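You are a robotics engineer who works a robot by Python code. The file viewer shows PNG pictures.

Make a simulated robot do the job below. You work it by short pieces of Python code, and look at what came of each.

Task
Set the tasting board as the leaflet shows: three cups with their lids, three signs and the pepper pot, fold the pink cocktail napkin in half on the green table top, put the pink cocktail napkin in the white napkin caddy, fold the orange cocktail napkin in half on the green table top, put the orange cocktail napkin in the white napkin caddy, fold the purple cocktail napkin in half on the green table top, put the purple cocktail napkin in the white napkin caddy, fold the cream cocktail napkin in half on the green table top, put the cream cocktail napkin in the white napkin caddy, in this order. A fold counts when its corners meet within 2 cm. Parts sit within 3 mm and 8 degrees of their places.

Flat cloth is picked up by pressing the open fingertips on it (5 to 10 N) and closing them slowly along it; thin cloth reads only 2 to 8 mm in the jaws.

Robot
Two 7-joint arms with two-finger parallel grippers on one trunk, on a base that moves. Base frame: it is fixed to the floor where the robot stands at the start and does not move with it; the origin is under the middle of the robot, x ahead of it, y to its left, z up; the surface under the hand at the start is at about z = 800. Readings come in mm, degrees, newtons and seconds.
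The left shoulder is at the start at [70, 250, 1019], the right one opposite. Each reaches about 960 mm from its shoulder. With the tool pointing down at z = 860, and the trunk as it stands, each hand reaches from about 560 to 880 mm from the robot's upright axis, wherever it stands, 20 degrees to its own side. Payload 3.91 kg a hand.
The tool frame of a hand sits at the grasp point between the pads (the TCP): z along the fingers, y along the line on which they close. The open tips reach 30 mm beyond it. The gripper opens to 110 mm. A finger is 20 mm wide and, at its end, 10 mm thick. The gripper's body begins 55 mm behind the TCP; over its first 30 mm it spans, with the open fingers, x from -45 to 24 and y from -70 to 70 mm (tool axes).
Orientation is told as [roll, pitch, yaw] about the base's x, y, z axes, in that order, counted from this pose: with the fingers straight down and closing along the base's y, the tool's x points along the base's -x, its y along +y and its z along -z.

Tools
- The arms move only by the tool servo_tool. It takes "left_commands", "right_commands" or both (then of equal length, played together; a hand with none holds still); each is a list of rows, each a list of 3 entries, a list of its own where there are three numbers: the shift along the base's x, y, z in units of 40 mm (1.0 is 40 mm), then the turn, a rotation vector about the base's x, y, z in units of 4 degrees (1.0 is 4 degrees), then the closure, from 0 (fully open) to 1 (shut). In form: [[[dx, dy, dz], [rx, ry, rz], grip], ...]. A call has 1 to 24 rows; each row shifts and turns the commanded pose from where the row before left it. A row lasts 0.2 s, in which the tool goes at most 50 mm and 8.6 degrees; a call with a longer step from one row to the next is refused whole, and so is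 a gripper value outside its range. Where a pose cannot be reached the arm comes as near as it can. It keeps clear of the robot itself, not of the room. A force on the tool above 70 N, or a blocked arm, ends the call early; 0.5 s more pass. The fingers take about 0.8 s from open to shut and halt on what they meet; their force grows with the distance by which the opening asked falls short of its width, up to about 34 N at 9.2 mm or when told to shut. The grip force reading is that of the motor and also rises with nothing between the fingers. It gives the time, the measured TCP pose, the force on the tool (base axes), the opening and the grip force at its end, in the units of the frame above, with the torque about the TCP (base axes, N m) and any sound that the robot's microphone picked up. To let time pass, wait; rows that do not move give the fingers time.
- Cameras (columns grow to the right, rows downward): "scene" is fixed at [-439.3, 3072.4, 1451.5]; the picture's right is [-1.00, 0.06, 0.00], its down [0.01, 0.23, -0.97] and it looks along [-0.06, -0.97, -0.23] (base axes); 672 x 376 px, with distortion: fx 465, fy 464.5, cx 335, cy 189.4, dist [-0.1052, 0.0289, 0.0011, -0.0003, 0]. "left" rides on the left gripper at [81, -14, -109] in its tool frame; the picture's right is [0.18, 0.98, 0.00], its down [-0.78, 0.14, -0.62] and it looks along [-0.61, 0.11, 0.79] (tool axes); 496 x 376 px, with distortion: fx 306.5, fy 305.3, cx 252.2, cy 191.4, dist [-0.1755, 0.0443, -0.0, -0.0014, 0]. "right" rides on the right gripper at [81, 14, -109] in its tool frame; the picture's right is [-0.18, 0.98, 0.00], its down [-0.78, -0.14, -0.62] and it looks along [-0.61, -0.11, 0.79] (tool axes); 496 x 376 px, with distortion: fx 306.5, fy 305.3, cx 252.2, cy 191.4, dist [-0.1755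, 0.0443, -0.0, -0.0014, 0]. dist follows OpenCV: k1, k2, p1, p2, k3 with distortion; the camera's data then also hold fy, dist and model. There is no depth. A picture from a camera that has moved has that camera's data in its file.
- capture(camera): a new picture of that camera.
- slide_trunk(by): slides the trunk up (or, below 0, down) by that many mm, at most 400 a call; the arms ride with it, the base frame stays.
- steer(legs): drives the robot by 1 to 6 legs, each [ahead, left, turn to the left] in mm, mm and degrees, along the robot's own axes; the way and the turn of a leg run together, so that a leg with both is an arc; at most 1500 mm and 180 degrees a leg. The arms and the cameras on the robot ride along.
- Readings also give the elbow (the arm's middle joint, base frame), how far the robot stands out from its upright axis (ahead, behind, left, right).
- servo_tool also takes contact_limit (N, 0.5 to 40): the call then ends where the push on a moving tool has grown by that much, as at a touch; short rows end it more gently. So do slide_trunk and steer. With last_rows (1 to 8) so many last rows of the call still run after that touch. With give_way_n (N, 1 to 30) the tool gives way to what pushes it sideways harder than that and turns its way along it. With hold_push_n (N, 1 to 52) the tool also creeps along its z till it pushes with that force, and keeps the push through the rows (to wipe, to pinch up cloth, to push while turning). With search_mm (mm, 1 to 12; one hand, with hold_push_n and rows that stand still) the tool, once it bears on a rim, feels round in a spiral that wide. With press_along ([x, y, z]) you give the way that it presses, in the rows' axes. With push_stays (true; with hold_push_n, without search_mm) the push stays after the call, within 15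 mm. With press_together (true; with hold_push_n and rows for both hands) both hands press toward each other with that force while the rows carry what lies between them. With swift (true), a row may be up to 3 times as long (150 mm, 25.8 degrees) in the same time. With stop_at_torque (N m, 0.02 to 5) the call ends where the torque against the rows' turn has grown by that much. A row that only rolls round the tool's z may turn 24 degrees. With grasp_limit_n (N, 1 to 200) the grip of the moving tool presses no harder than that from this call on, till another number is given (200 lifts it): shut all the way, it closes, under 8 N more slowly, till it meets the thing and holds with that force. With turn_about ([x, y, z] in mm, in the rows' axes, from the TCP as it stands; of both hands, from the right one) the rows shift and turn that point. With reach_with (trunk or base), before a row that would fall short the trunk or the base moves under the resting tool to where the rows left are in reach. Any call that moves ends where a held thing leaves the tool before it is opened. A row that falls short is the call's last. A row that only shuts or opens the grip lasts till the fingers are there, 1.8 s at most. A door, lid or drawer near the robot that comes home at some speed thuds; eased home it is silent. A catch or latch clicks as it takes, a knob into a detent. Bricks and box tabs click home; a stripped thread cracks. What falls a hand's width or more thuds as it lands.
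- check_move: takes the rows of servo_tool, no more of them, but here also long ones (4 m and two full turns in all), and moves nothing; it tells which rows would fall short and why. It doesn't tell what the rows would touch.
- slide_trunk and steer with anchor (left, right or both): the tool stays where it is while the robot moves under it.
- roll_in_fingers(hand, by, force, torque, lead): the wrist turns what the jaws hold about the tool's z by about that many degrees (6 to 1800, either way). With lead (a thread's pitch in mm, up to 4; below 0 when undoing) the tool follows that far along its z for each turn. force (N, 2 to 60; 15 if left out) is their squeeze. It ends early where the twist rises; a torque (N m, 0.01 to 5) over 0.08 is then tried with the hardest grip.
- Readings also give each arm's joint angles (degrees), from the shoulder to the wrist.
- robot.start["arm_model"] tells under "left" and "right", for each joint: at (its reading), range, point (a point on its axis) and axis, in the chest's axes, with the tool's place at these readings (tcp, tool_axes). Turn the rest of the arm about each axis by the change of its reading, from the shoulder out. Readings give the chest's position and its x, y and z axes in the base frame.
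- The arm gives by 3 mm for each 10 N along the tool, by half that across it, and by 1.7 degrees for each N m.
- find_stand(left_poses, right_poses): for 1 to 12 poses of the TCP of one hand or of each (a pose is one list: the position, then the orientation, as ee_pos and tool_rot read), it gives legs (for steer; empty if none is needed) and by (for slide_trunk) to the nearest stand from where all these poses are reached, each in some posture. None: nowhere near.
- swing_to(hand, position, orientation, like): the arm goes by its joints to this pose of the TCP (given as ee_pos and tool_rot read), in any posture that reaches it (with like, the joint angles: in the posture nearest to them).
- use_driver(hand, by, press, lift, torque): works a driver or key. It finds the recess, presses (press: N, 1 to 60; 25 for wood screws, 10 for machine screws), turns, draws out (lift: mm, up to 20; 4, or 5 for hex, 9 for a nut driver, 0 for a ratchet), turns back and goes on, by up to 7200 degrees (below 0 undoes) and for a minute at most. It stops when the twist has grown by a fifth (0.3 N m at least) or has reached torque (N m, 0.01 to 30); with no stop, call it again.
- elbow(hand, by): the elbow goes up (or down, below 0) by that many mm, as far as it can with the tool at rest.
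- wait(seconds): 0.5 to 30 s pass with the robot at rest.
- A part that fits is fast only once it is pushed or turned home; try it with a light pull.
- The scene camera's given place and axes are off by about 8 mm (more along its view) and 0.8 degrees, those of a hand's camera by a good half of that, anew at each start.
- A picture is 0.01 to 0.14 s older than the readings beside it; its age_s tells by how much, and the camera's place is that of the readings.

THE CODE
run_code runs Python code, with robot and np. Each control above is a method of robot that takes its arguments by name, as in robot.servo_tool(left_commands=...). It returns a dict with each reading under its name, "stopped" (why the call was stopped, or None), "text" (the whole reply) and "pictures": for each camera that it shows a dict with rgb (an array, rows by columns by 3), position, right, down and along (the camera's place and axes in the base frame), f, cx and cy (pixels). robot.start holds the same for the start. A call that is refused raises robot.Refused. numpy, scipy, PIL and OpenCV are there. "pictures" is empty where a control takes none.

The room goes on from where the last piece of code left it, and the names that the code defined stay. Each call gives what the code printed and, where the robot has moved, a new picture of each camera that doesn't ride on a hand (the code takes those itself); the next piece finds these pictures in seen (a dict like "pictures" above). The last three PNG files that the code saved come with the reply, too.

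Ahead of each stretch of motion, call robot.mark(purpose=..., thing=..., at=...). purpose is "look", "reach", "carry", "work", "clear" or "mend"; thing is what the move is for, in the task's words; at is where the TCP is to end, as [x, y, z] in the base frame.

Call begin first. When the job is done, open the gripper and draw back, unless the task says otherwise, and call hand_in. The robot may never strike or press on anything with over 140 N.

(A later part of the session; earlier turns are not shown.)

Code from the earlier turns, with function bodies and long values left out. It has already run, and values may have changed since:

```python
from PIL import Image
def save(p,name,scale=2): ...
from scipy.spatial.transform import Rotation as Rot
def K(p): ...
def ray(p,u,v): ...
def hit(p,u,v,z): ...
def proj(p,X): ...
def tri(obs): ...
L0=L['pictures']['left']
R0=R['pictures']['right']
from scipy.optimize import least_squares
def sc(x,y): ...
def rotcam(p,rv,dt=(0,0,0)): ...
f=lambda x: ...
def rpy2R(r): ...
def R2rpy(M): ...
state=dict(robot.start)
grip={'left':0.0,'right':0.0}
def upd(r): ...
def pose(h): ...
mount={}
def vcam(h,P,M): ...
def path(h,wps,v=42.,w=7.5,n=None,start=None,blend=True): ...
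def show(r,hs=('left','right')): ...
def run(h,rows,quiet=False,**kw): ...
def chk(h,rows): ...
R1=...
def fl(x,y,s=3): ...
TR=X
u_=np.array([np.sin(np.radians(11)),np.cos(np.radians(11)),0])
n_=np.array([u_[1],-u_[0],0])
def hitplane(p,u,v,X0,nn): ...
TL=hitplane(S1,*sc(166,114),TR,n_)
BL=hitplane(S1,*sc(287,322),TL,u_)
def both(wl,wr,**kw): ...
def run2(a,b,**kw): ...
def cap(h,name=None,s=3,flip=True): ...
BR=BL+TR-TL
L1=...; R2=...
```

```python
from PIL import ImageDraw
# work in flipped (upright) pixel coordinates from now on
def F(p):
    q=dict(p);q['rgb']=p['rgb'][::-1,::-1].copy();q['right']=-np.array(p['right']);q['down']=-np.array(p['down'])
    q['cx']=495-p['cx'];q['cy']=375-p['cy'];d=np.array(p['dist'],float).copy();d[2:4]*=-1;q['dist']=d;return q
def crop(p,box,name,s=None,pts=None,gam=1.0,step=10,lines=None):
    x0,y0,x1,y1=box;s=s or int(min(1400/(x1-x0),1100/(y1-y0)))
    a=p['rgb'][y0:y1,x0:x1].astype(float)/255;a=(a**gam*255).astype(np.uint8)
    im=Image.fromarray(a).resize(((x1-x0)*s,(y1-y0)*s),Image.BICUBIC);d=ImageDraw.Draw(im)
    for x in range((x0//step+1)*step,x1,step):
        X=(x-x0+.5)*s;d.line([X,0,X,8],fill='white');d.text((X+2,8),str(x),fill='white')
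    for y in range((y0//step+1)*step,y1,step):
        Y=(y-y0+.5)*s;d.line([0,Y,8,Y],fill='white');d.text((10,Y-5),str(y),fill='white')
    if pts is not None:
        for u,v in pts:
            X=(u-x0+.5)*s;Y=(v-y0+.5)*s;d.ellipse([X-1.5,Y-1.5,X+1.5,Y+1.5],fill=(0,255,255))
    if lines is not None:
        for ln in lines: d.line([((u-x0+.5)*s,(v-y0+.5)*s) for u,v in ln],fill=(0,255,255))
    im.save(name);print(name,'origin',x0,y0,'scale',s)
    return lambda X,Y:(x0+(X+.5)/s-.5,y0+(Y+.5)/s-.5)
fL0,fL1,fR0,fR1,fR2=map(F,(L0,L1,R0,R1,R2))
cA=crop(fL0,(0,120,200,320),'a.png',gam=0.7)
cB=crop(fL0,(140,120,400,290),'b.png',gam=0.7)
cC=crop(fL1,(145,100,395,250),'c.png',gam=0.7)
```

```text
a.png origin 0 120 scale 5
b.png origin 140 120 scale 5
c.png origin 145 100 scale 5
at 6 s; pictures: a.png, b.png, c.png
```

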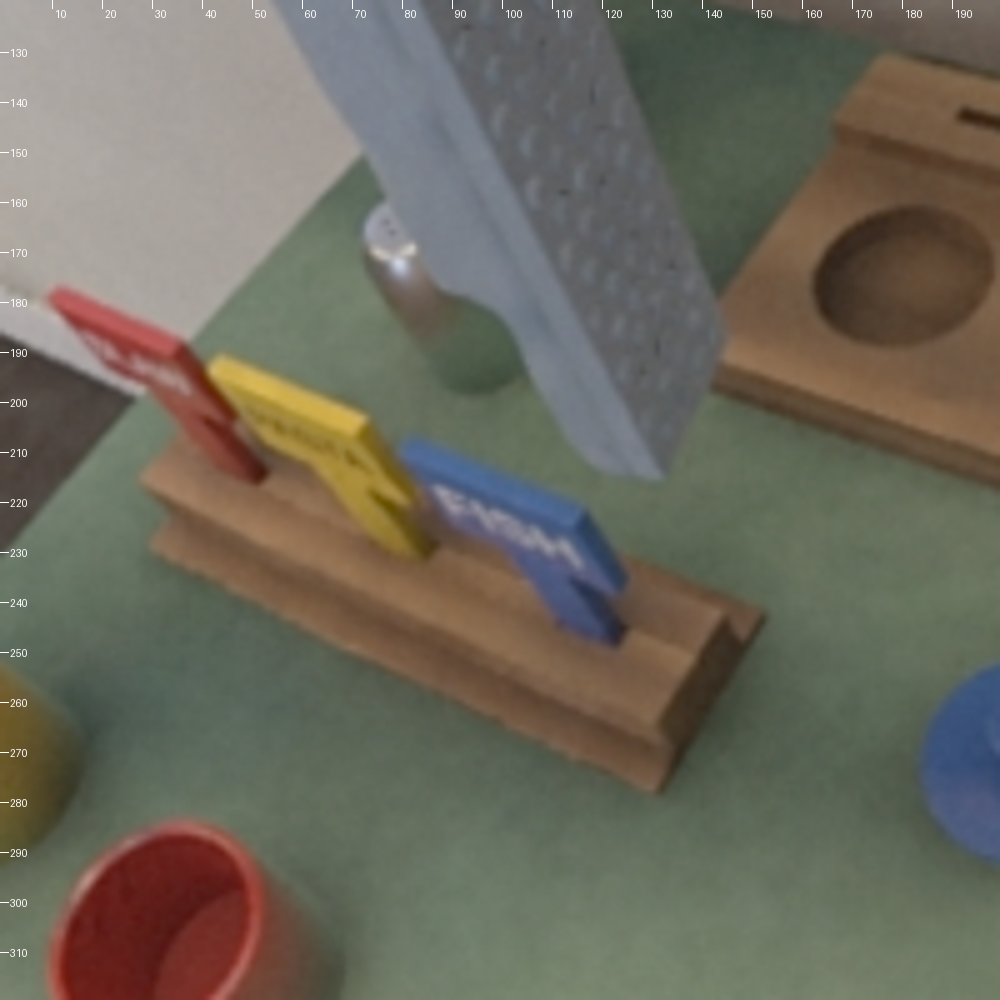

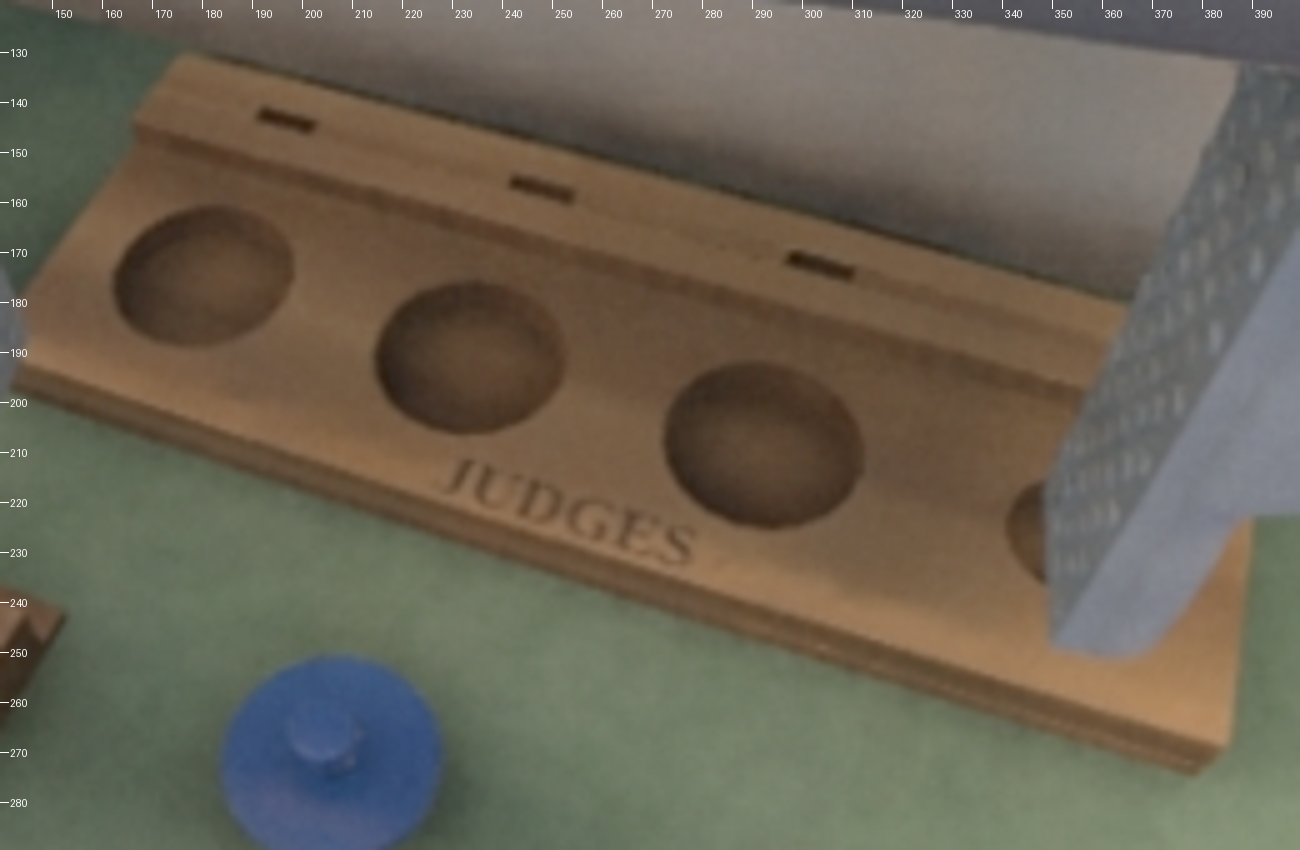

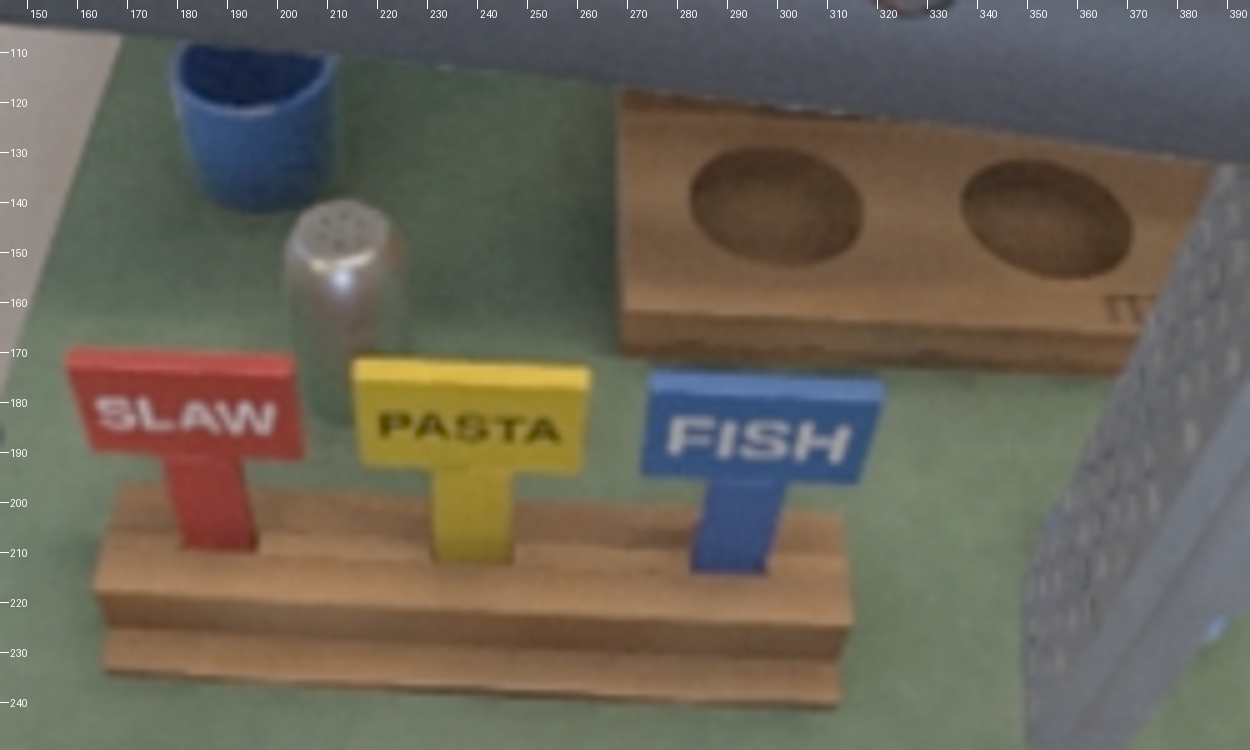

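```python
OBS={}
def add(n,*obs):
    OBS.setdefault(n,[]).extend(obs)
    if len(OBS[n])>1:
        X,e=tri(OBS[n]);print(n,X,[x.tolist() for x in e]);return X
add('redTL',(fL0,*cA(50,300)),(fL1,*cC(66,360)))
add('redTR',(fL0,*cA(173,355)),(fL1,*cC(294,368)))
add('yelTL',(fL0,*cA(209,372)),(fL1,*cC(354,372)))
add('yelTR',(fL0,*cA(358,430)),(fL1,*cC(591,381)))
add('bluTL',(fL0,*cA(398,453)),(fL1,*cC(648,386)))
add('bluTR',(fL0,*cA(573,526)),(fL1,*cC(885,395)))
add('bluBR',(fL0,*cA(617,596)),(fL1,*cC(858,484)))
add('bluStemR',(fL0,*cA(616,646)),(fL1,*cC(766,575)))
add('yelStemR',(fL0,*cA(425,560)),(fL1,*cC(512,565)))
add('rackTFR',(fL0,*cA(655,728)),(fL1,*cC(852,626)))
add('rackTFL',(fL0,*cA(141,481)),(fL1,*cC(94,589)))
add('rackBFR',(fL0,*cA(658,793)),(fL1,*cC(838,706)))
add('rackBFL',(fL0,*cA(150,545)),(fL1,*cC(104,669)))
add('pepTop',(fL0,*cA(392,230)),(fL1,*cC(345,229)))
add('h1',(fL0,*cB(204,276)),(fL1,*cC(777,207)))
add('h2',(fL0,*cB(471,357)),(fL1,*cC(1047,219)))
add('boardFLb',(fL0,*cB(10,391)),(fL1,*cC(621,355)))
add('boardFRt',(fL0,*cB(1226,748)),(fL1,1467/3,520/3))
add('rcup',(fL0,*cA(158,925)),(fL1,763/3-.33,889/3-.33))
# shelf
add('rodTop',(fR1,654/3,681/3),(fR2,1309/3,527/3))
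add('brTop',(fR1,652/3,662/3),(fR2,1308/3,509/3))
add('FROM',(fR1,24/3,917/3),(fR2,735/3,663/3))
add('ABOVE',(fR1,327/3,967/3),(fR2,1047/3,735/3))
add('fig',(fR1,21/3,1059/3),(fR2,724/3,781/3))
add('fig2',(fR1,360/3,1085/3),(fR2,1070/3,841/3))
add('standB',(fR1,575/3,995/3),(fR2,1158/3,822/3))
```

```text
redTL [585.9 248.5 900.9] [[-0.0, -0.6], [0.2, 0.7]]
redTR [575.4 195.6 902. ] [[-0.0, -0.6], [0.2, 0.6]]
yelTL [572.7 182.1 901.4] [[-0.0, -0.6], [0.2, 0.6]]
yelTR [563.4 129.2 902. ] [[0.0, -0.1], [0.0, 0.0]]
bluTL [560.3 116.4 901. ] [[0.0, -0.5], [0.2, 0.4]]
bluTR [549.9  63.4 901.8] [[0.0, -0.5], [0.2, 0.4]]
bluBR [548.9  63.6 868.9] [[0.0, -0.2], [0.1, 0.2]]
bluStemR [551.7  80.  827.5] [[0.0, 0.1], [-0.1, -0.2]]
yelStemR [564.3 146.3 828. ] [[0.1, 0.5], [-0.2, -0.5]]
rackTFR [532.7  61.2 826.9] [[0.0, -0.4], [0.1, 0.4]]
rackTFL [571.3 257.  826. ] [[0.1, -0.1], [0.0, 0.1]]
rackBFR [521.8  63.8 804.5] [[0.0, 0.0], [-0.0, -0.1]]
rackBFL [558.5 258.3 806.5] [[0.1, 0.2], [-0.1, -0.3]]
pepTop [646.6 180.2 873.6] [[-0.1, -0.9], [0.3, 0.9]]
h1 [690.3  40.7 824.8] [[0.0, 0.2], [-0.1, -0.2]]
h2 [674.  -47.8 824.8] [[-0.0, 0.0], [-0.0, -0.0]]
boardFLb [651.7  98.1 803. ] [[-0.0, -0.3], [0.1, 0.2]]
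boardFRt [ 582.8 -264.7  824.3] [[-0.0, 0.3], [-0.1, -0.2]]
rcup [447.2 156.4 847.6] [[-0.0, 0.9], [-0.4, -1.0]]
rodTop [ 767.5 -294.2 1299.2] [[0.1, 0.4], [-0.1, -0.4]]
brTop [ 771.7 -294.4 1306.4] [[0.1, 0.5], [-0.1, -0.5]]
FROM [ 671.5  -56.3 1270.1] [[0.2, 0.5], [-0.1, -0.5]]
ABOVE [ 642.7 -181.9 1258.1] [[0.3, 0.8], [-0.2, -0.8]]
fig [ 649.5  -54.4 1226.3] [[0.1, 0.4], [-0.1, -0.4]]
fig2 [ 622.6 -190.5 1227.7] [[0.2, 0.5], [-0.2, -0.5]]
standB [ 768.9 -233.7 1147. ] [[0.1, 0.4], [-0.1, -0.4]]
at 6 s; pictures: none, as the robot has not moved
```

```python
def NU(X): X=np.array(X);return np.array([X@n_,X@u_,X[2]])
def XYZ(n,u,z): return n*n_+u*u_+np.array([0,0,z])
cD=crop(fR2,(60,250,470,376),'a.png',s=3)
for nm,(x,y) in dict(shelfFL=(233,853),shelfF=(880,1120),shelfBR=(1310,830),shelfR=(1307,1125),leafBL=(301,850),leafBR=(1081,1112)).items():
    X=hit(fR2,x/3,y/3,1147);print(nm,X,NU(X))
for n in OBS: print(n,NU(tri(OBS[n])[0]))
for zz in (832,836,840):
  print(zz,[NU(hit(fL0,*cB(*q),zz)) for q in [(286,121),(542,189),(821,266),(181,54),(133,124)]])
print('h',[NU(hit(fL0,*cB(*q),825)) for q in [(204,276),(471,357),(764,445),(113,285),(295,268),(1007,523),(1226,748)]])
print('tab',[NU(hit(fL1,x/3,y/3,802)) for x,y in [(510,322),(272,1128)]])
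print('ycup',NU(hit(fL1,458/3,843/3,847)),NU(hit(fL1,384/3,850/3,847)),NU(hit(fL1,532/3,836/3,847)))
print('bcup',NU(hit(fL1,*cC(255,68),847)))
print('caddy',[NU(hit(fL1,x/3,y/3,850)) for x,y in [(1200,965),(1485,948),(1168,1010),(1175,1125)]])
```

```text
a.png origin 60 250 scale 3
shelfFL [ 640.8  259.7 1147. ] [ 579.5  377.2 1147. ]
shelfF [ 563.8 -133.  1147. ] [ 578.8  -23.  1147. ]
shelfBR [ 765.3 -306.3 1147. ] [ 809.7 -154.6 1147. ]
shelfR [ 583.9 -270.2 1147. ] [ 624.7 -153.8 1147. ]
leafBL [ 656.2  218.2 1147. ] [ 602.5  339.4 1147. ]
leafBR [ 579.4 -198.4 1147. ] [ 606.6  -84.2 1147. ]
redTL [527.7 355.7 900.9]
redTR [527.5 301.8 902. ]
yelTL [527.5 288.  901.4]
yelTR [528.4 234.4 902. ]
bluTL [527.8 221.2 901. ]
bluTR [527.7 167.2 901.8]
bluBR [526.7 167.2 868.9]
bluStemR [526.3 183.8 827.5]
yelStemR [526.  251.3 828. ]
rackTFR [511.2 161.7 826.9]
rackTFL [511.8 361.3 826. ]
rackBFR [500.1 162.2 804.5]
rackBFL [499.  360.1 806.5]
pepTop [600.3 300.3 873.6]
h1 [669.8 171.7 824.8]
h2 [670.8  81.7 824.8]
boardFLb [621.  220.6 803. ]
boardFRt [ 622.6 -148.6  824.3]
rcup [409.1 238.9 847.6]
rodTop [ 809.5 -142.4 1299.2]
brTop [ 813.7 -141.8 1306.4]
FROM [ 669.9   72.8 1270.1]
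ABOVE [ 665.6  -55.9 1258.1]
fig [ 648.    70.6 1226.3]
fig2 [ 647.5  -68.2 1227.7]
standB [ 799.4  -82.7 1147. ]
832 [array([734.6, 174.2, 832. ]), array([735.6,  83.5, 832. ]), array([736.2,  -7.7, 832. ]), array([751.8, 224.2, 832. ]), array([715.6, 222.6, 832. ])]
836 [array([731.2, 172. , 836. ]), array([732.2,  82.2, 836. ]), array([732.8,  -8. , 836. ]), array([748.1, 221.4, 836. ]), array([712.3, 219.8, 836. ])]
840 [array([727.8, 169.7, 840. ]), array([728.8,  81. , 840. ]), array([729.3,  -8.2, 840. ]), array([744.5, 218.6, 840. ]), array([709.1, 217. , 840. ])]
h [array([670. , 171.8, 825. ]), array([670.6,  81.7, 825. ]), array([671.3,  -8.4, 825. ]), array([656.6, 197.3, 825. ]), array([683.1, 146.3, 825. ]), array([670. , -79.8, 825. ]), array([ 622.6, -148.3,  825. ])]
tab [array([774.2, 411.8, 802. ]), array([313.8, 413.5, 802. ])]
ycup [416.9 350.  847. ] [411.5 377.3 847. ] [421.9 323.  847. ]
bcup [702.7 344.8 847. ]
caddy [array([382.6,  84.8, 850. ]), array([385.6, -30.9, 850. ]), array([367.5,  99.4, 850. ]), array([330.7, 103.1, 850. ])]
at 6 s; pictures: a.png
```

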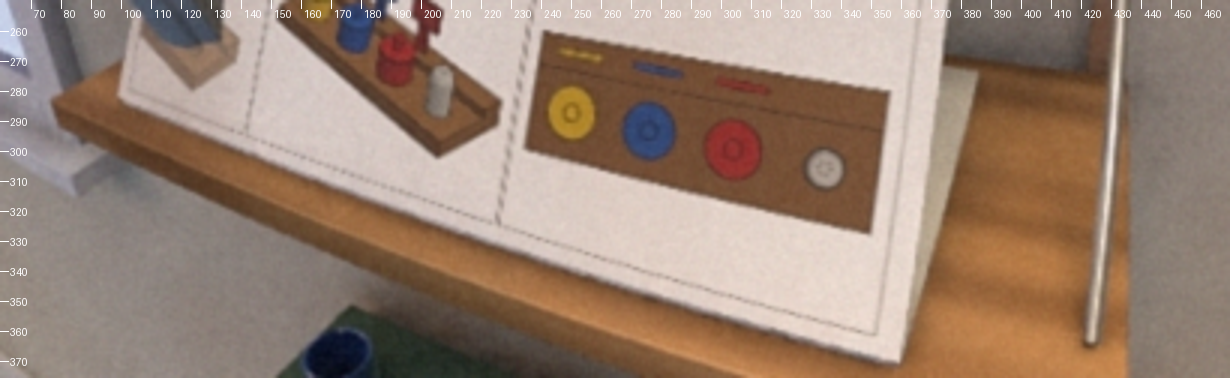

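```python
print(state['left_joint angles'],state['left_elbow'],state['right_elbow'])
P,M=pose('left')
fL1['P'],fL1['M']=P,M
fL0['P'],fL0['M']=np.array(robot.start['left_ee_pos']),rpy2R(robot.start['left_tool_rot'])
def fingerlines(p,gap,P,M):
    out=[]
    for s in(1,-1):
        for poly in([(10,0,-40),(10,0,30),(-10,0,30),(-10,0,-40)],[(10,0,30),(10,10,30),(10,10,0)]):
            X=[P+M@np.array([x,s*(gap/2+y),z]) for x,y,z in poly];out.append(proj(p,X))
    return out
cE=crop(fL1,(40,90,180,230),'a.png',lines=fingerlines(fL1,110,P,M),gam=.7)
cF=crop(fL1,(330,120,470,260),'b.png',lines=fingerlines(fL1,110,P,M),gam=.7)
def ori(tilt,yaw=-11,up=True):
    M=rpy2R([0,-tilt,yaw])
    return M@np.diag([-1.,-1,1]) if up else M
P1=XYZ(470,261,950);M1=ori(45)
for sg in(1,-1):
    Mm=rpy2R([0,-22,-14])@Rot.from_euler('z',90*sg,degrees=True).as_matrix()
    rows=path('left',[((P+P1)/2,Mm),(P1,M1)],n=24)
    print(sg,max(np.linalg.norm(r[1])*4 for r in rows));chk('left',rows)
```

```text
[117.1, 44.9, -82.6, 117.9, -60.0, 103.1, -120.2] [332.8, 518.0, 1157.1] [176.2, -463.9, 1340.0]
a.png origin 40 90 scale 7
b.png origin 330 120 scale 7
1 7.859493869139278
left hand would fall short: row 9, 10, 11, 12, 13, 14, 15, 16, 17, 18, 19, 20, 21, 22, 23 (row 9: joint 6, 7 at its end (1 is at the shoulder); short by 6.0 mm and 7.0 degrees; another posture of the arm reaches the last pose; with reach_with the robot looks for a place from which the rows are in reach)
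-1 8.420197184169556
every row is in reach
at 6 s; pictures: scene, a.png, b.png
```

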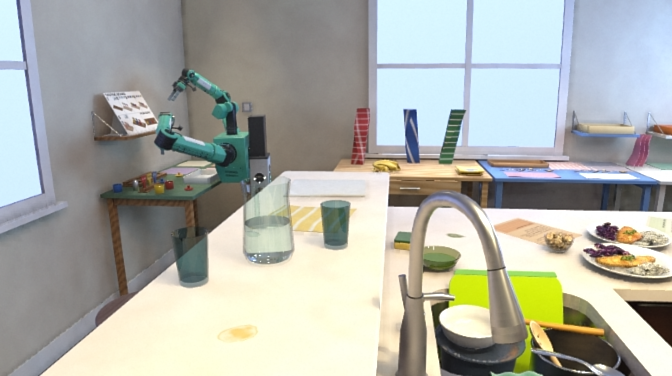

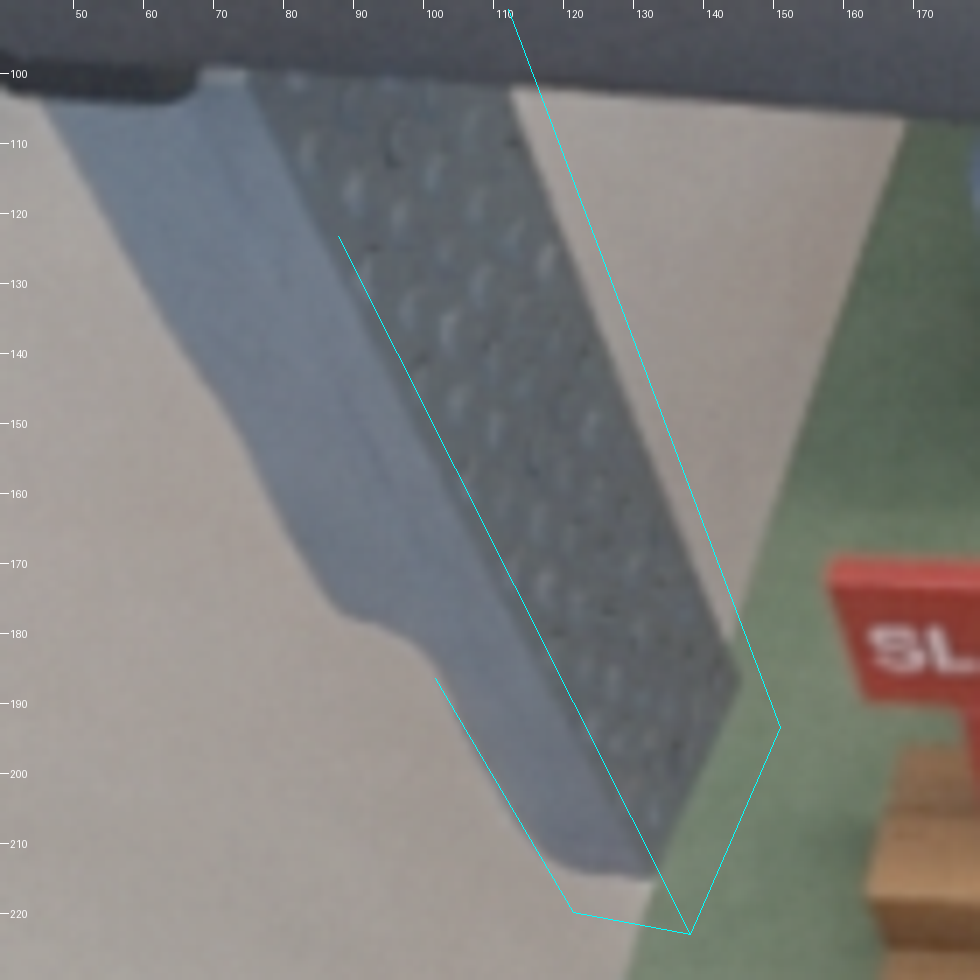

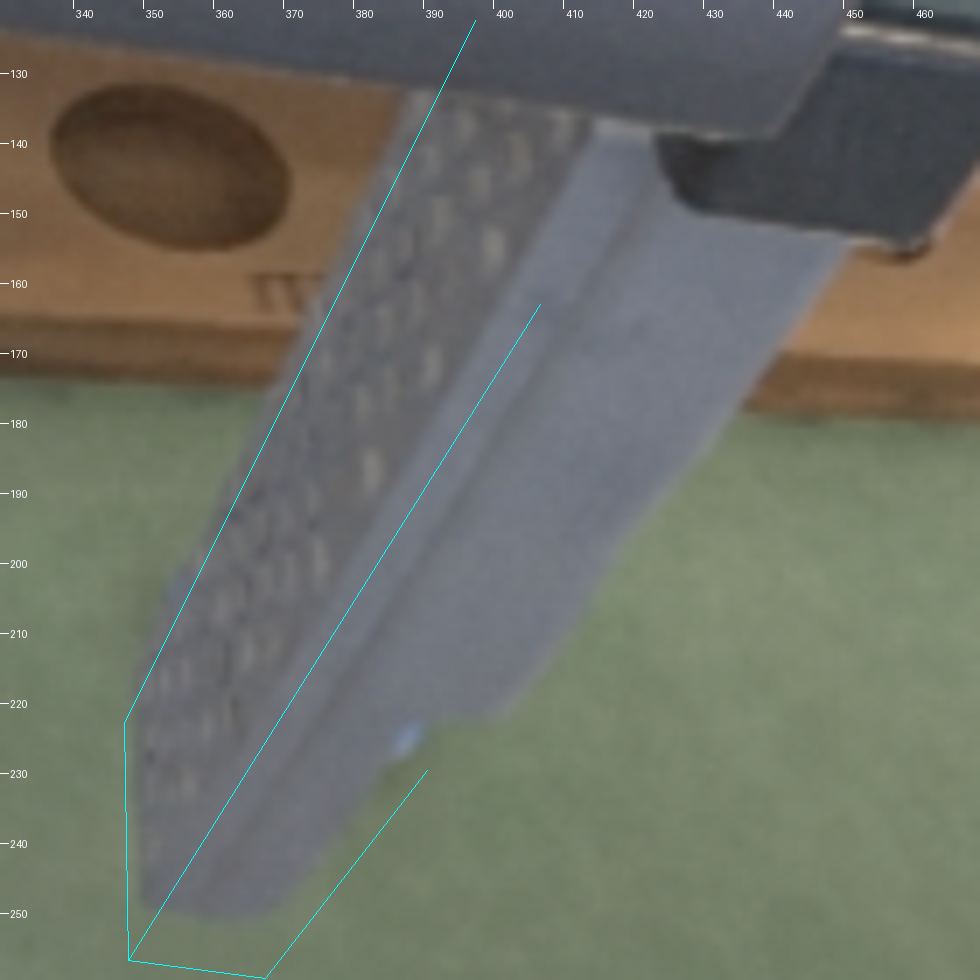

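```python
FING={'left':[ # (tool point or edge, pixel)
 ('p',(10,55,30),cE(655,880)),('p',(-10,55,30),cE(741,680)),('l',(10,55),cE(247,85)),('l',(-10,55),cE(512,90)),
 ('p',(10,-55,30),cF(141,903)),('p',(-10,-55,30),cF(131,685)),('l',(10,-55),cF(595,135)),('l',(-10,-55),cF(403,90))]}
def shot(h):
    p=F(robot.capture(camera=h)['pictures'][h])
    acc=p['rgb'].astype(float)
    for i in range(3): acc+=robot.capture(camera=h)['pictures'][h]['rgb'][::-1,::-1]
    p['rgb']=(acc/4).round().astype(np.uint8)
    p['P'],p['M']=pose(h);p['h']=h;p['gap']=state[h+'_finger_gap'];return p
def full(p,name,s=3,flip=False):
    a=p['rgb'][::-1,::-1] if flip else p['rgb']
    Image.fromarray(a).resize((496*s,376*s),Image.BICUBIC).save(name)
fL0['h']=fL1['h']='left'
P,M=pose('left')
P1=XYZ(460,261.2,917);M1=ori(45)
Mm=rpy2R([0,-22,-14])@Rot.from_euler('z',-90,degrees=True).as_matrix()
rows=path('left',[((P+P1)/2+[0,0,10],Mm,0.3),(P1,M1,0.62)],n=24)
print(max(np.linalg.norm(r[1])*4 for r in rows))
if 'every row' in chk('left',rows)['text']:
    robot.mark(purpose='reach',thing='yellow sign',at=XYZ(517,261,860).tolist())
    r=run('left',rows);print(P1,R2rpy(M1),r['left_joint angles'],r['left_elbow'])
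    fL2=shot('left');full(fL2,'l.png')
```

```text
8.420197184169556
every row is in reach
t 11.4 stopped None
  left [501.8, 168.7, 916.7] [0.6, 45.1, 169.1] F [-0.5, -0.2, -0.1] T [0.01, -0.06, 0.03] gap 42.2 gf 0.1
[501.4 168.6 917. ] [  0.  45. 169.] [102.8, 54.1, -96.7, 139.8, -127.0, 75.9, 81.0] [315.1, 561.9, 1071.2]
at 11 s; pictures: scene, l.png
```

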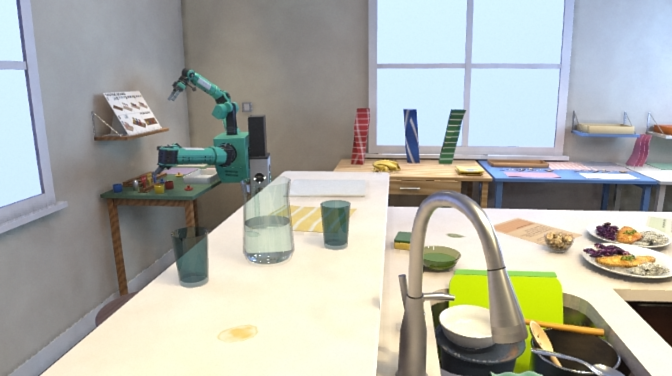

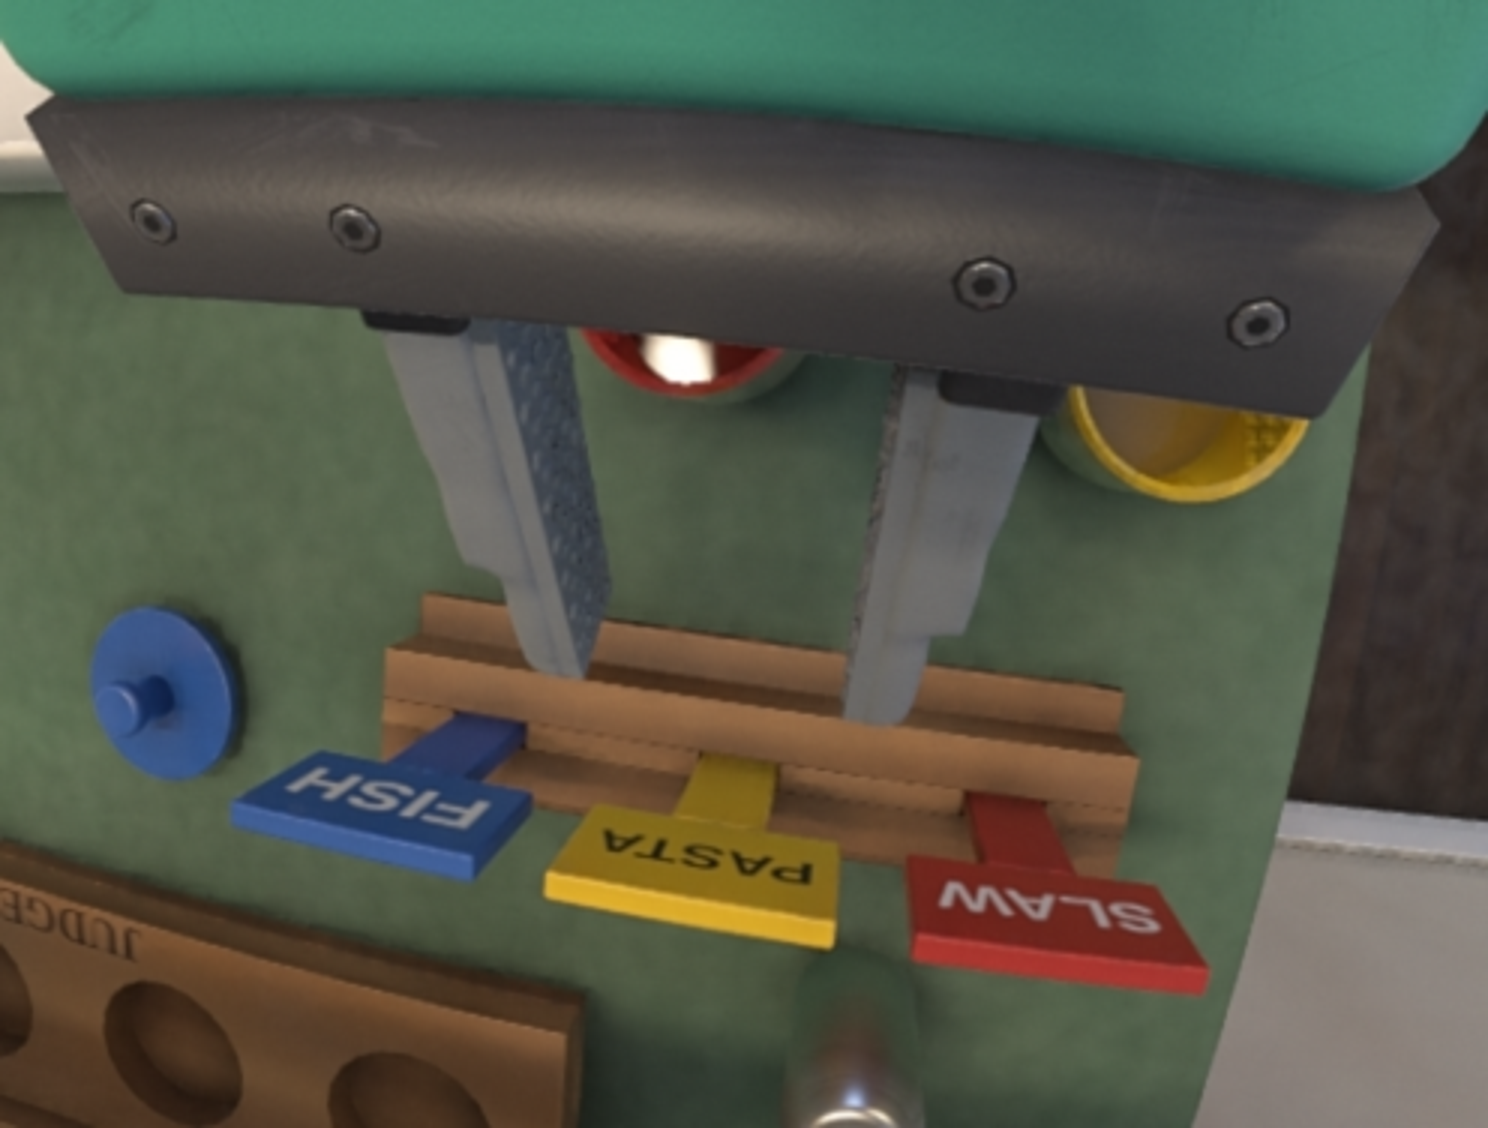

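```python
cG=crop(fL2,(70,180,300,330),'a.png',gam=.75)
cH=crop(fL2,(220,190,420,345),'b.png',gam=.75)
cI=crop(fL2,(0,190,220,376),'c.png',gam=.65)
```

```text
a.png origin 70 180 scale 6
b.png origin 220 190 scale 7
c.png origin 0 190 scale 5
at 11 s; pictures: a.png, b.png, c.png
```

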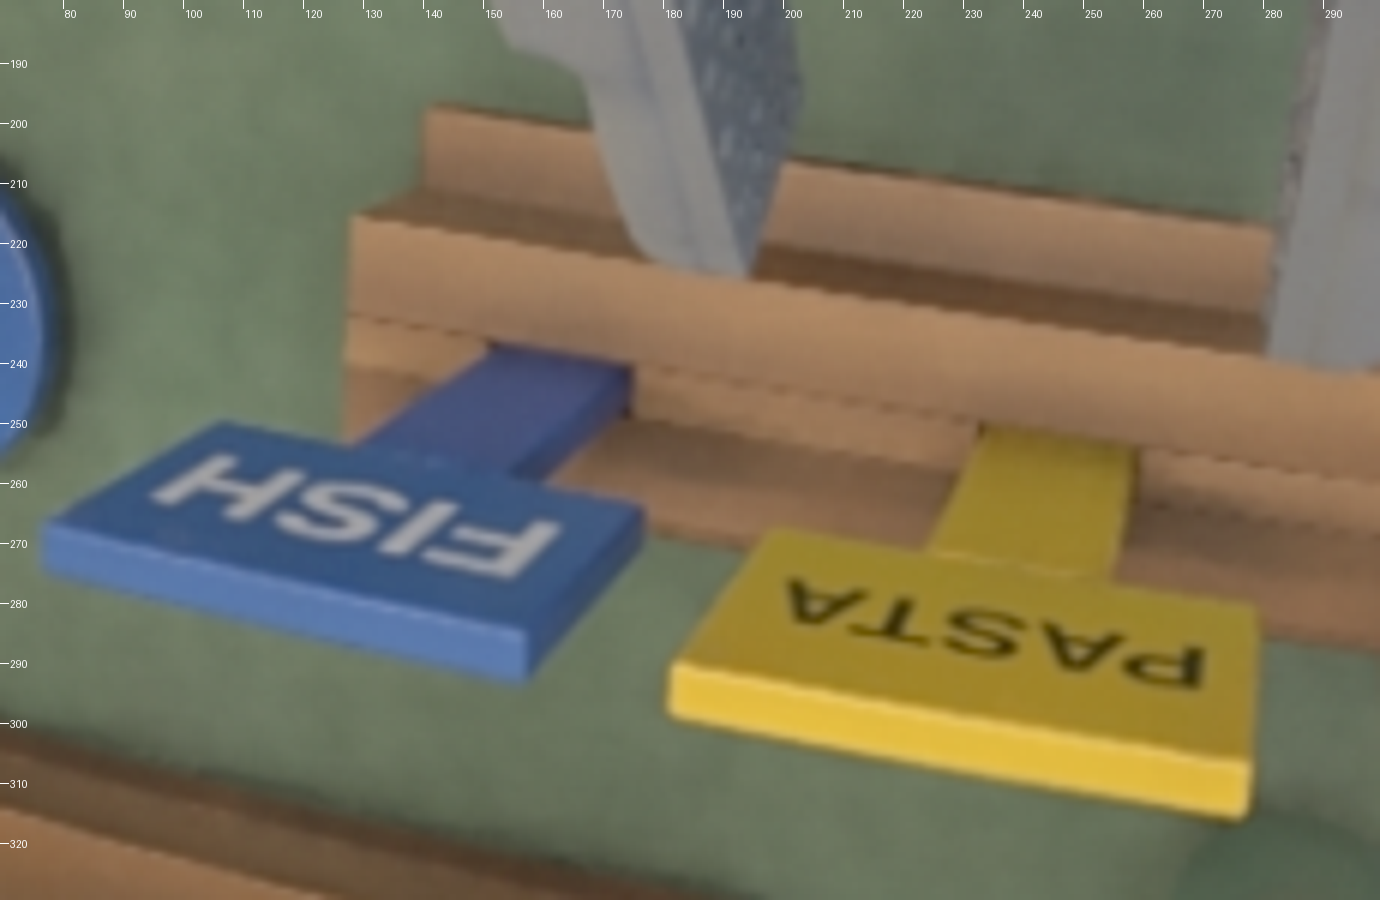

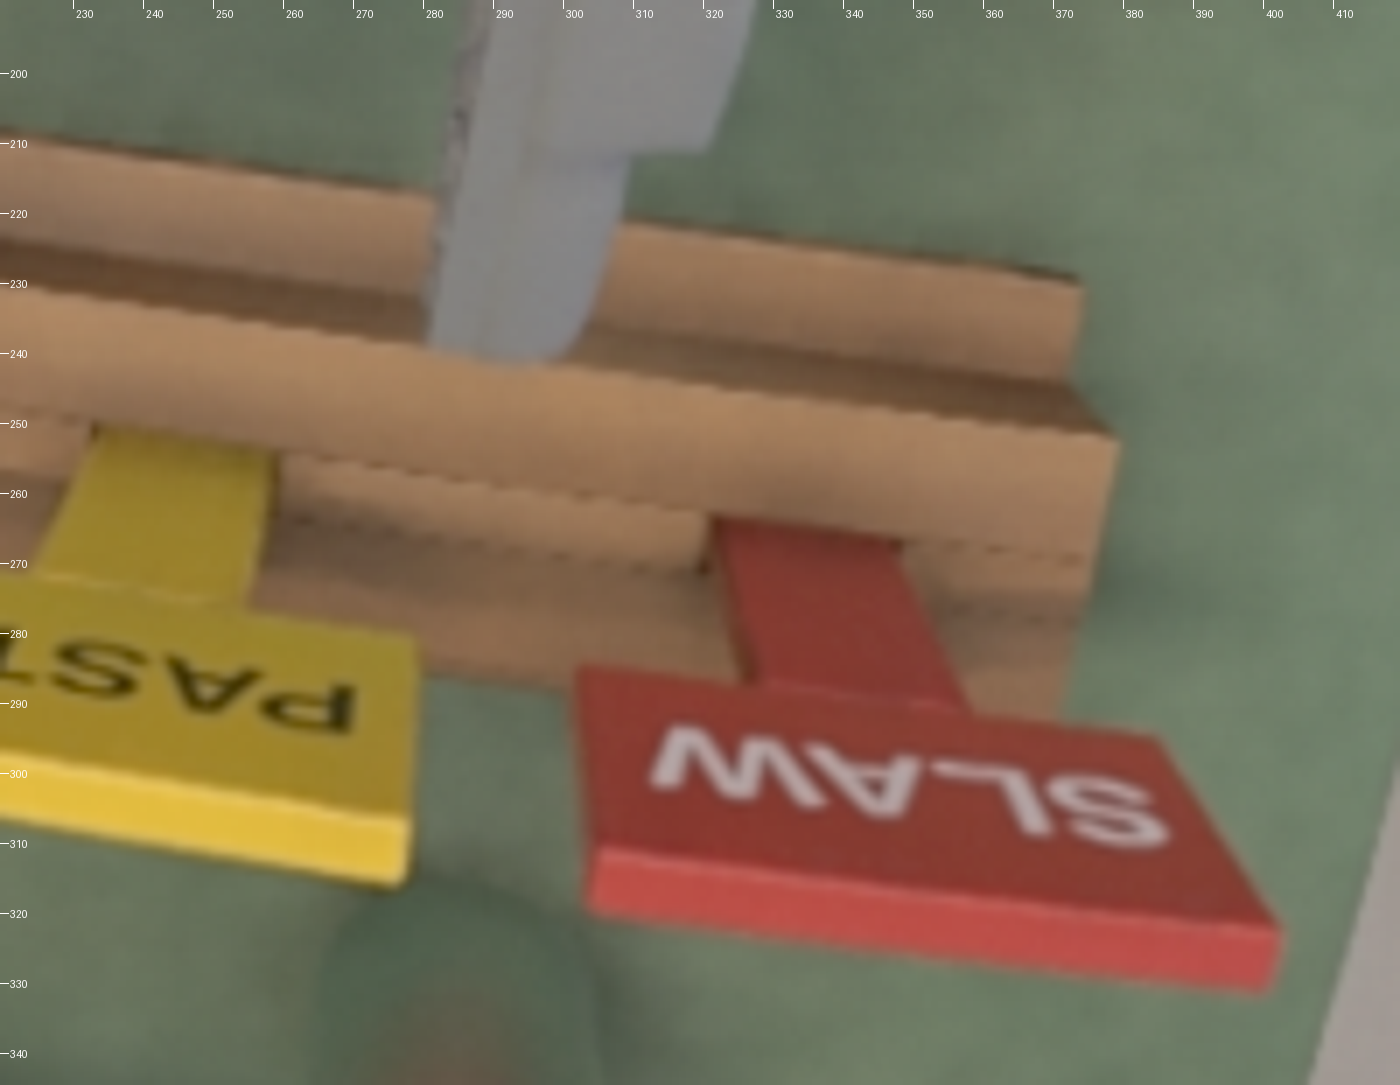

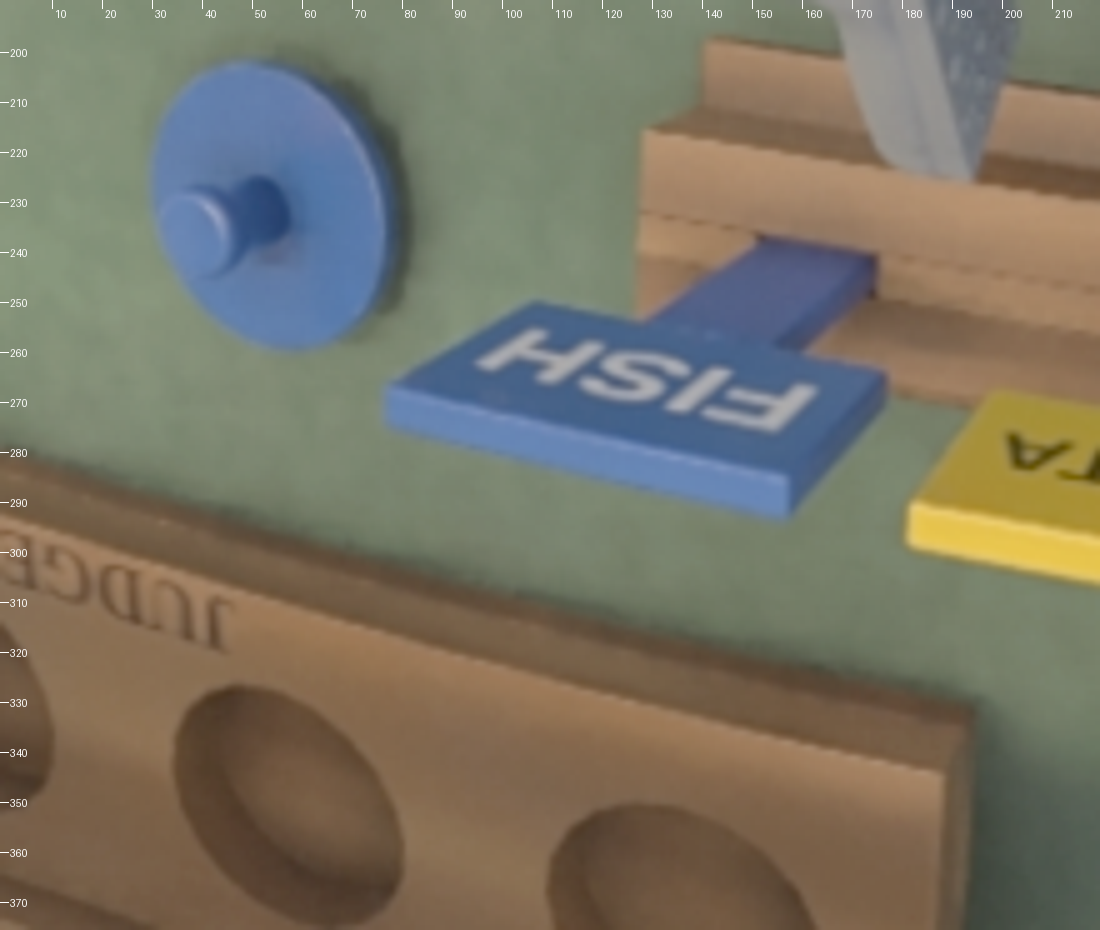

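```python
for n,q in dict(bluTR=cG(43,524),bluTL=cG(527,632),bluBR=cG(221,420),yelTR=cG(671,661),yelTL=cG(1251,762),redTR=cH(597,847),redTL=cH(1284,926),rackTFR=cG(352,217),rackTFL=cH(1121,439),bluStemR=cG(497,343),yelStemR=cG(986,424),h2=cI(289,807),boardFLb=cI(977,710)).items():
    OBS[n].append((fL2,*q))
OBS['yelBR']=[(fL1,*cC(362,463)),(fL2,*cG(773,529))]
OBS['yelBL']=[(fL1,*cC(582,475)),(fL2,*cG(1260,605))]
OBS['redBR']=[(fL1,*cC(305,462)),(fL2,*cH(579,663))]
OBS['redBL']=[(fL1,*cC(90,452)),(fL2,*cH(1159,737))]
OBS['boardFLt']=[(fL1,*cC(624,308)),(fL2,*cI(944,773))]
OBS['bknob']=[(fL0,*cB(320,730)),(fL2,*cI(194,231))]
FING['left']+=[('p',(10,21.1,30),cG(749,280)),('p',(10,-21.1,30),cH(428,350))]
mountF={h:(mount[h][0],mount[h][1]@np.diag([-1.,-1,1])) for h in mount}
# nominal mounts
for h,sg in(('left',1),('right',-1)):
    print(h,mountF[h][0])
CAL={'left':np.zeros(6),'right':np.zeros(6)}
def cam_of(h,P,M,cal,dp=np.zeros(6)):
    t,A=mountF[h];t=t+cal[:3];A=Rot.from_rotvec(np.radians(cal[3:])).as_matrix()@A
    M=Rot.from_rotvec(np.radians(dp[3:])).as_matrix()@M;P=P+dp[:3];B=M@A
    q={k:fL0[k] for k in('f','fy','cx','cy','dist')}
    q.update(position=P+M@t,right=B[:,0],down=B[:,1],along=B[:,2]);return q
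def fingres(h,cal):
    c=cam_of(h,np.zeros(3),np.eye(3),cal);out=[]
    for k,X,uv in FING[h]:
        if k=='p': out+=list(proj(c,X)[0]-uv)
        else:
            zs=np.linspace(-75,30,211);pp=proj(c,[[X[0],X[1],z] for z in zs]);i=np.argmin(np.linalg.norm(pp-uv,axis=1));i=min(max(i,1),209)
            t=pp[i+1]-pp[i-1];t/=np.linalg.norm(t);d=pp[i]-uv;out.append(d[0]*t[1]-d[1]*t[0])
    return np.array(out)
def BA(h,views,sp=1.8,sr=0.3,sf=1.0,verbose=True):
    ids={id(v):i for i,v in enumerate(views)}
    names=[n for n in OBS if sum(id(o[0]) in ids for o in OBS[n])>=2]
    X0=np.array([tri([o for o in OBS[n] if id(o[0]) in ids])[0] for n in names])
    nv=len(views)
    per=[[(j,o[1],o[2]) for j,n in enumerate(names) for o in OBS[n] if id(o[0])==id(v)] for v in views]
    def res(x):
        cal=x[:6];dp=x[6:6+6*nv].reshape(nv,6);X=x[6+6*nv:].reshape(-1,3);out=[]
        for i,v in enumerate(views):
            c=cam_of(h,v['P'],v['M'],cal,dp[i]);a=np.array(per[i])
            out.append(((proj(c,X[a[:,0].astype(int)])-a[:,1:])/0.5).ravel())
        out+=[fingres(h,cal)/sf,cal[:3]/4,cal[3:]/0.5,(dp[:,:3]/sp).ravel(),(dp[:,3:]/sr).ravel()]
        return np.concatenate(out)
    r=least_squares(res,np.concatenate([CAL[h],np.zeros(6*nv),X0.ravel()]),loss='soft_l1',f_scale=2)
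    x=r.x;cal=x[:6];dp=x[6:6+6*nv].reshape(nv,6);X=dict(zip(names,x[6+6*nv:].reshape(-1,3)))
    if verbose:
        print('cal',np.round(cal,2).tolist(),'\ndp',np.round(dp,2).tolist(),'\nfing',fingres(h,cal),'rms',np.sqrt(np.mean(r.fun**2)))
    return cal,dp,X
cal,dp,XL=BA('left',[fL0,fL1,fL2])
for n in XL: print(n,NU(XL[n]))
```

```text
left [  80.5  -14.7 -108.9]
right [  80.6   14.1 -109.3]
cal [0.67, -1.91, 7.1, -0.32, -0.21, 0.09] 
dp [[-0.59, -0.26, 1.11, 0.06, 0.04, 0.15], [0.82, -0.16, -1.53, -0.02, -0.09, 0.07], [-0.22, 0.43, 0.35, 0.07, 0.08, -0.15]] 
fing [-0.6  0.8  0.7 -0.5 -0.1  0.7 -0.3  1.1  0.3 -2.4 -0.4  0.6  0.3  0.4 -1.2  0.3] rms 9.15615018360525
redTL [525.9 353.1 898.7]
redTR [526.3 300.8 898.4]
yelTL [526.4 286.9 898. ]
yelTR [527.1 234.  897.2]
bluTL [526.8 220.2 897.3]
bluTR [527.4 167.1 896.6]
bluBR [526.7 167.3 863.8]
bluStemR [526. 184. 823.]
yelStemR [525.5 251.1 824.3]
rackTFR [511.6 161.7 822.8]
rackTFL [511.2 359.3 824.5]
rackBFR [500.  162.5 800. ]
rackBFL [497.8 357.7 805.8]
pepTop [599.1 299.1 870.6]
h1 [669.2 171.7 820.7]
h2 [670.   81.8 819.9]
boardFLb [620.3 220.4 799.9]
boardFRt [ 623.9 -149.1  815.9]
rcup [408.9 238.3 844.1]
yelBR [519.8 238.6 879.4]
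yelBL [533.3 287.3 849.2]
redBR [528.4 301.8 860.7]
redBL [528.9 356.1 860. ]
boardFLt [616.2 221.5 825.6]
bknob [545.   71.5 826.1]
at 11 s; pictures: none, as the robot has not moved
```

```python
OBS['yelBL']=[(fL1,*cC(362,463)),(fL2,*cG(1260,605))]
OBS['yelBR']=[(fL1,*cC(582,475)),(fL2,*cG(773,529))]
del OBS['boardFLt']
cal,dp,XL=BA('left',[fL0,fL1,fL2])
for n in XL: print(n,NU(XL[n]))
CAL['left']=cal
def C(p,dp=np.zeros(6)):
    q=cam_of(p['h'],p['P'],p['M'],CAL[p['h']],dp);q['rgb']=p['rgb'];return q
c2=C(fL2,dp[2]);c0=C(fL0,dp[0])
print('thick',NU(hit(c2,*cG(668,713),XL['yelTR'][2])),NU(hit(c2,*cG(1245,818),XL['yelTL'][2])))
print('stem',NU(hitplane(c2,*cG(927,551),XL['yelBR'],n_)),NU(hitplane(c2,*cG(1112,580),XL['yelBR'],n_)))
for zz in (828,832,836):
  print(zz,[NU(hit(c0,*cB(*q),zz)) for q in [(286,121),(542,189),(821,266)]])
```

```text
cal [0.74, -1.84, 7.16, -0.3, -0.25, 0.11] 
dp [[-0.63, -0.33, 1.17, 0.07, 0.07, 0.16], [0.84, 0.01, -1.85, -0.04, -0.12, 0.04], [-0.2, 0.31, 0.54, 0.09, 0.1, -0.11]] 
fing [-0.7  0.8  0.6 -0.5 -0.   0.7 -0.2  1.   0.2 -2.4 -0.4  0.6  0.3  0.4 -1.2  0.2] rms 0.5443479098722762
redTL [525.9 353.1 898.7]
redTR [526.3 300.8 898.5]
yelTL [526.5 286.8 898. ]
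yelTR [527.2 234.  897.2]
bluTL [526.8 220.2 897.4]
bluTR [527.4 167.  896.7]
bluBR [526.7 167.3 863.8]
bluStemR [526.1 183.9 823. ]
yelStemR [525.5 251.  824.3]
rackTFR [511.6 161.7 822.8]
rackTFL [511.2 359.2 824.7]
rackBFR [500.1 162.5 800. ]
rackBFL [497.9 357.5 806. ]
pepTop [599.1 299.  870.8]
h1 [669.2 171.5 820.9]
h2 [670.2  81.8 819.7]
boardFLb [620.3 220.3 799.8]
boardFRt [ 623.7 -149.1  816.2]
rcup [409.  238.3 844.1]
yelBR [528.3 233.7 861. ]
yelBL [526.6 287.1 864.1]
redBR [528.5 301.8 860.8]
redBL [528.7 355.9 860.5]
bknob [545.1  71.5 826. ]
thick [532.2 234.1 897.2] [532.  287.1 898. ]
stem [528.3 250.7 859.9] [528.3 271.1 859.6]
828 [array([734.4, 174.3, 828. ]), array([734.9,  83.4, 828. ]), array([735. ,  -7.7, 828. ])]
832 [array([730.9, 172. , 832. ]), array([731.5,  82.1, 832. ]), array([731.6,  -8. , 832. ])]
836 [array([727.5, 169.7, 836. ]), array([728. ,  80.8, 836. ]), array([728.1,  -8.3, 836. ])]
at 11 s; pictures: none, as the robot has not moved
```

```python
YAW=-10.6
Ms=ori(45,YAW);zt=Ms[:,2]
Pg=XYZ(515.9,260.4,855.3)
rows=path('left',[(Pg-35*zt,Ms,0.64),(Pg,Ms,0.68)],v=22)
r=run('left',rows);print(NU(pose('left')[0]))
fL3=shot('left');full(fL3,'l.png')
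```

```text
t 13.0 stopped None
  left [555.5, 157.5, 855.4] [-0.1, 44.7, 169.5] F [-0.1, -0.3, 0.2] T [0.02, 0.02, 0.04] gap 35.9 gf 0.1
[515.2 260.6 855.4]
at 13 s; pictures: scene, l.png
```

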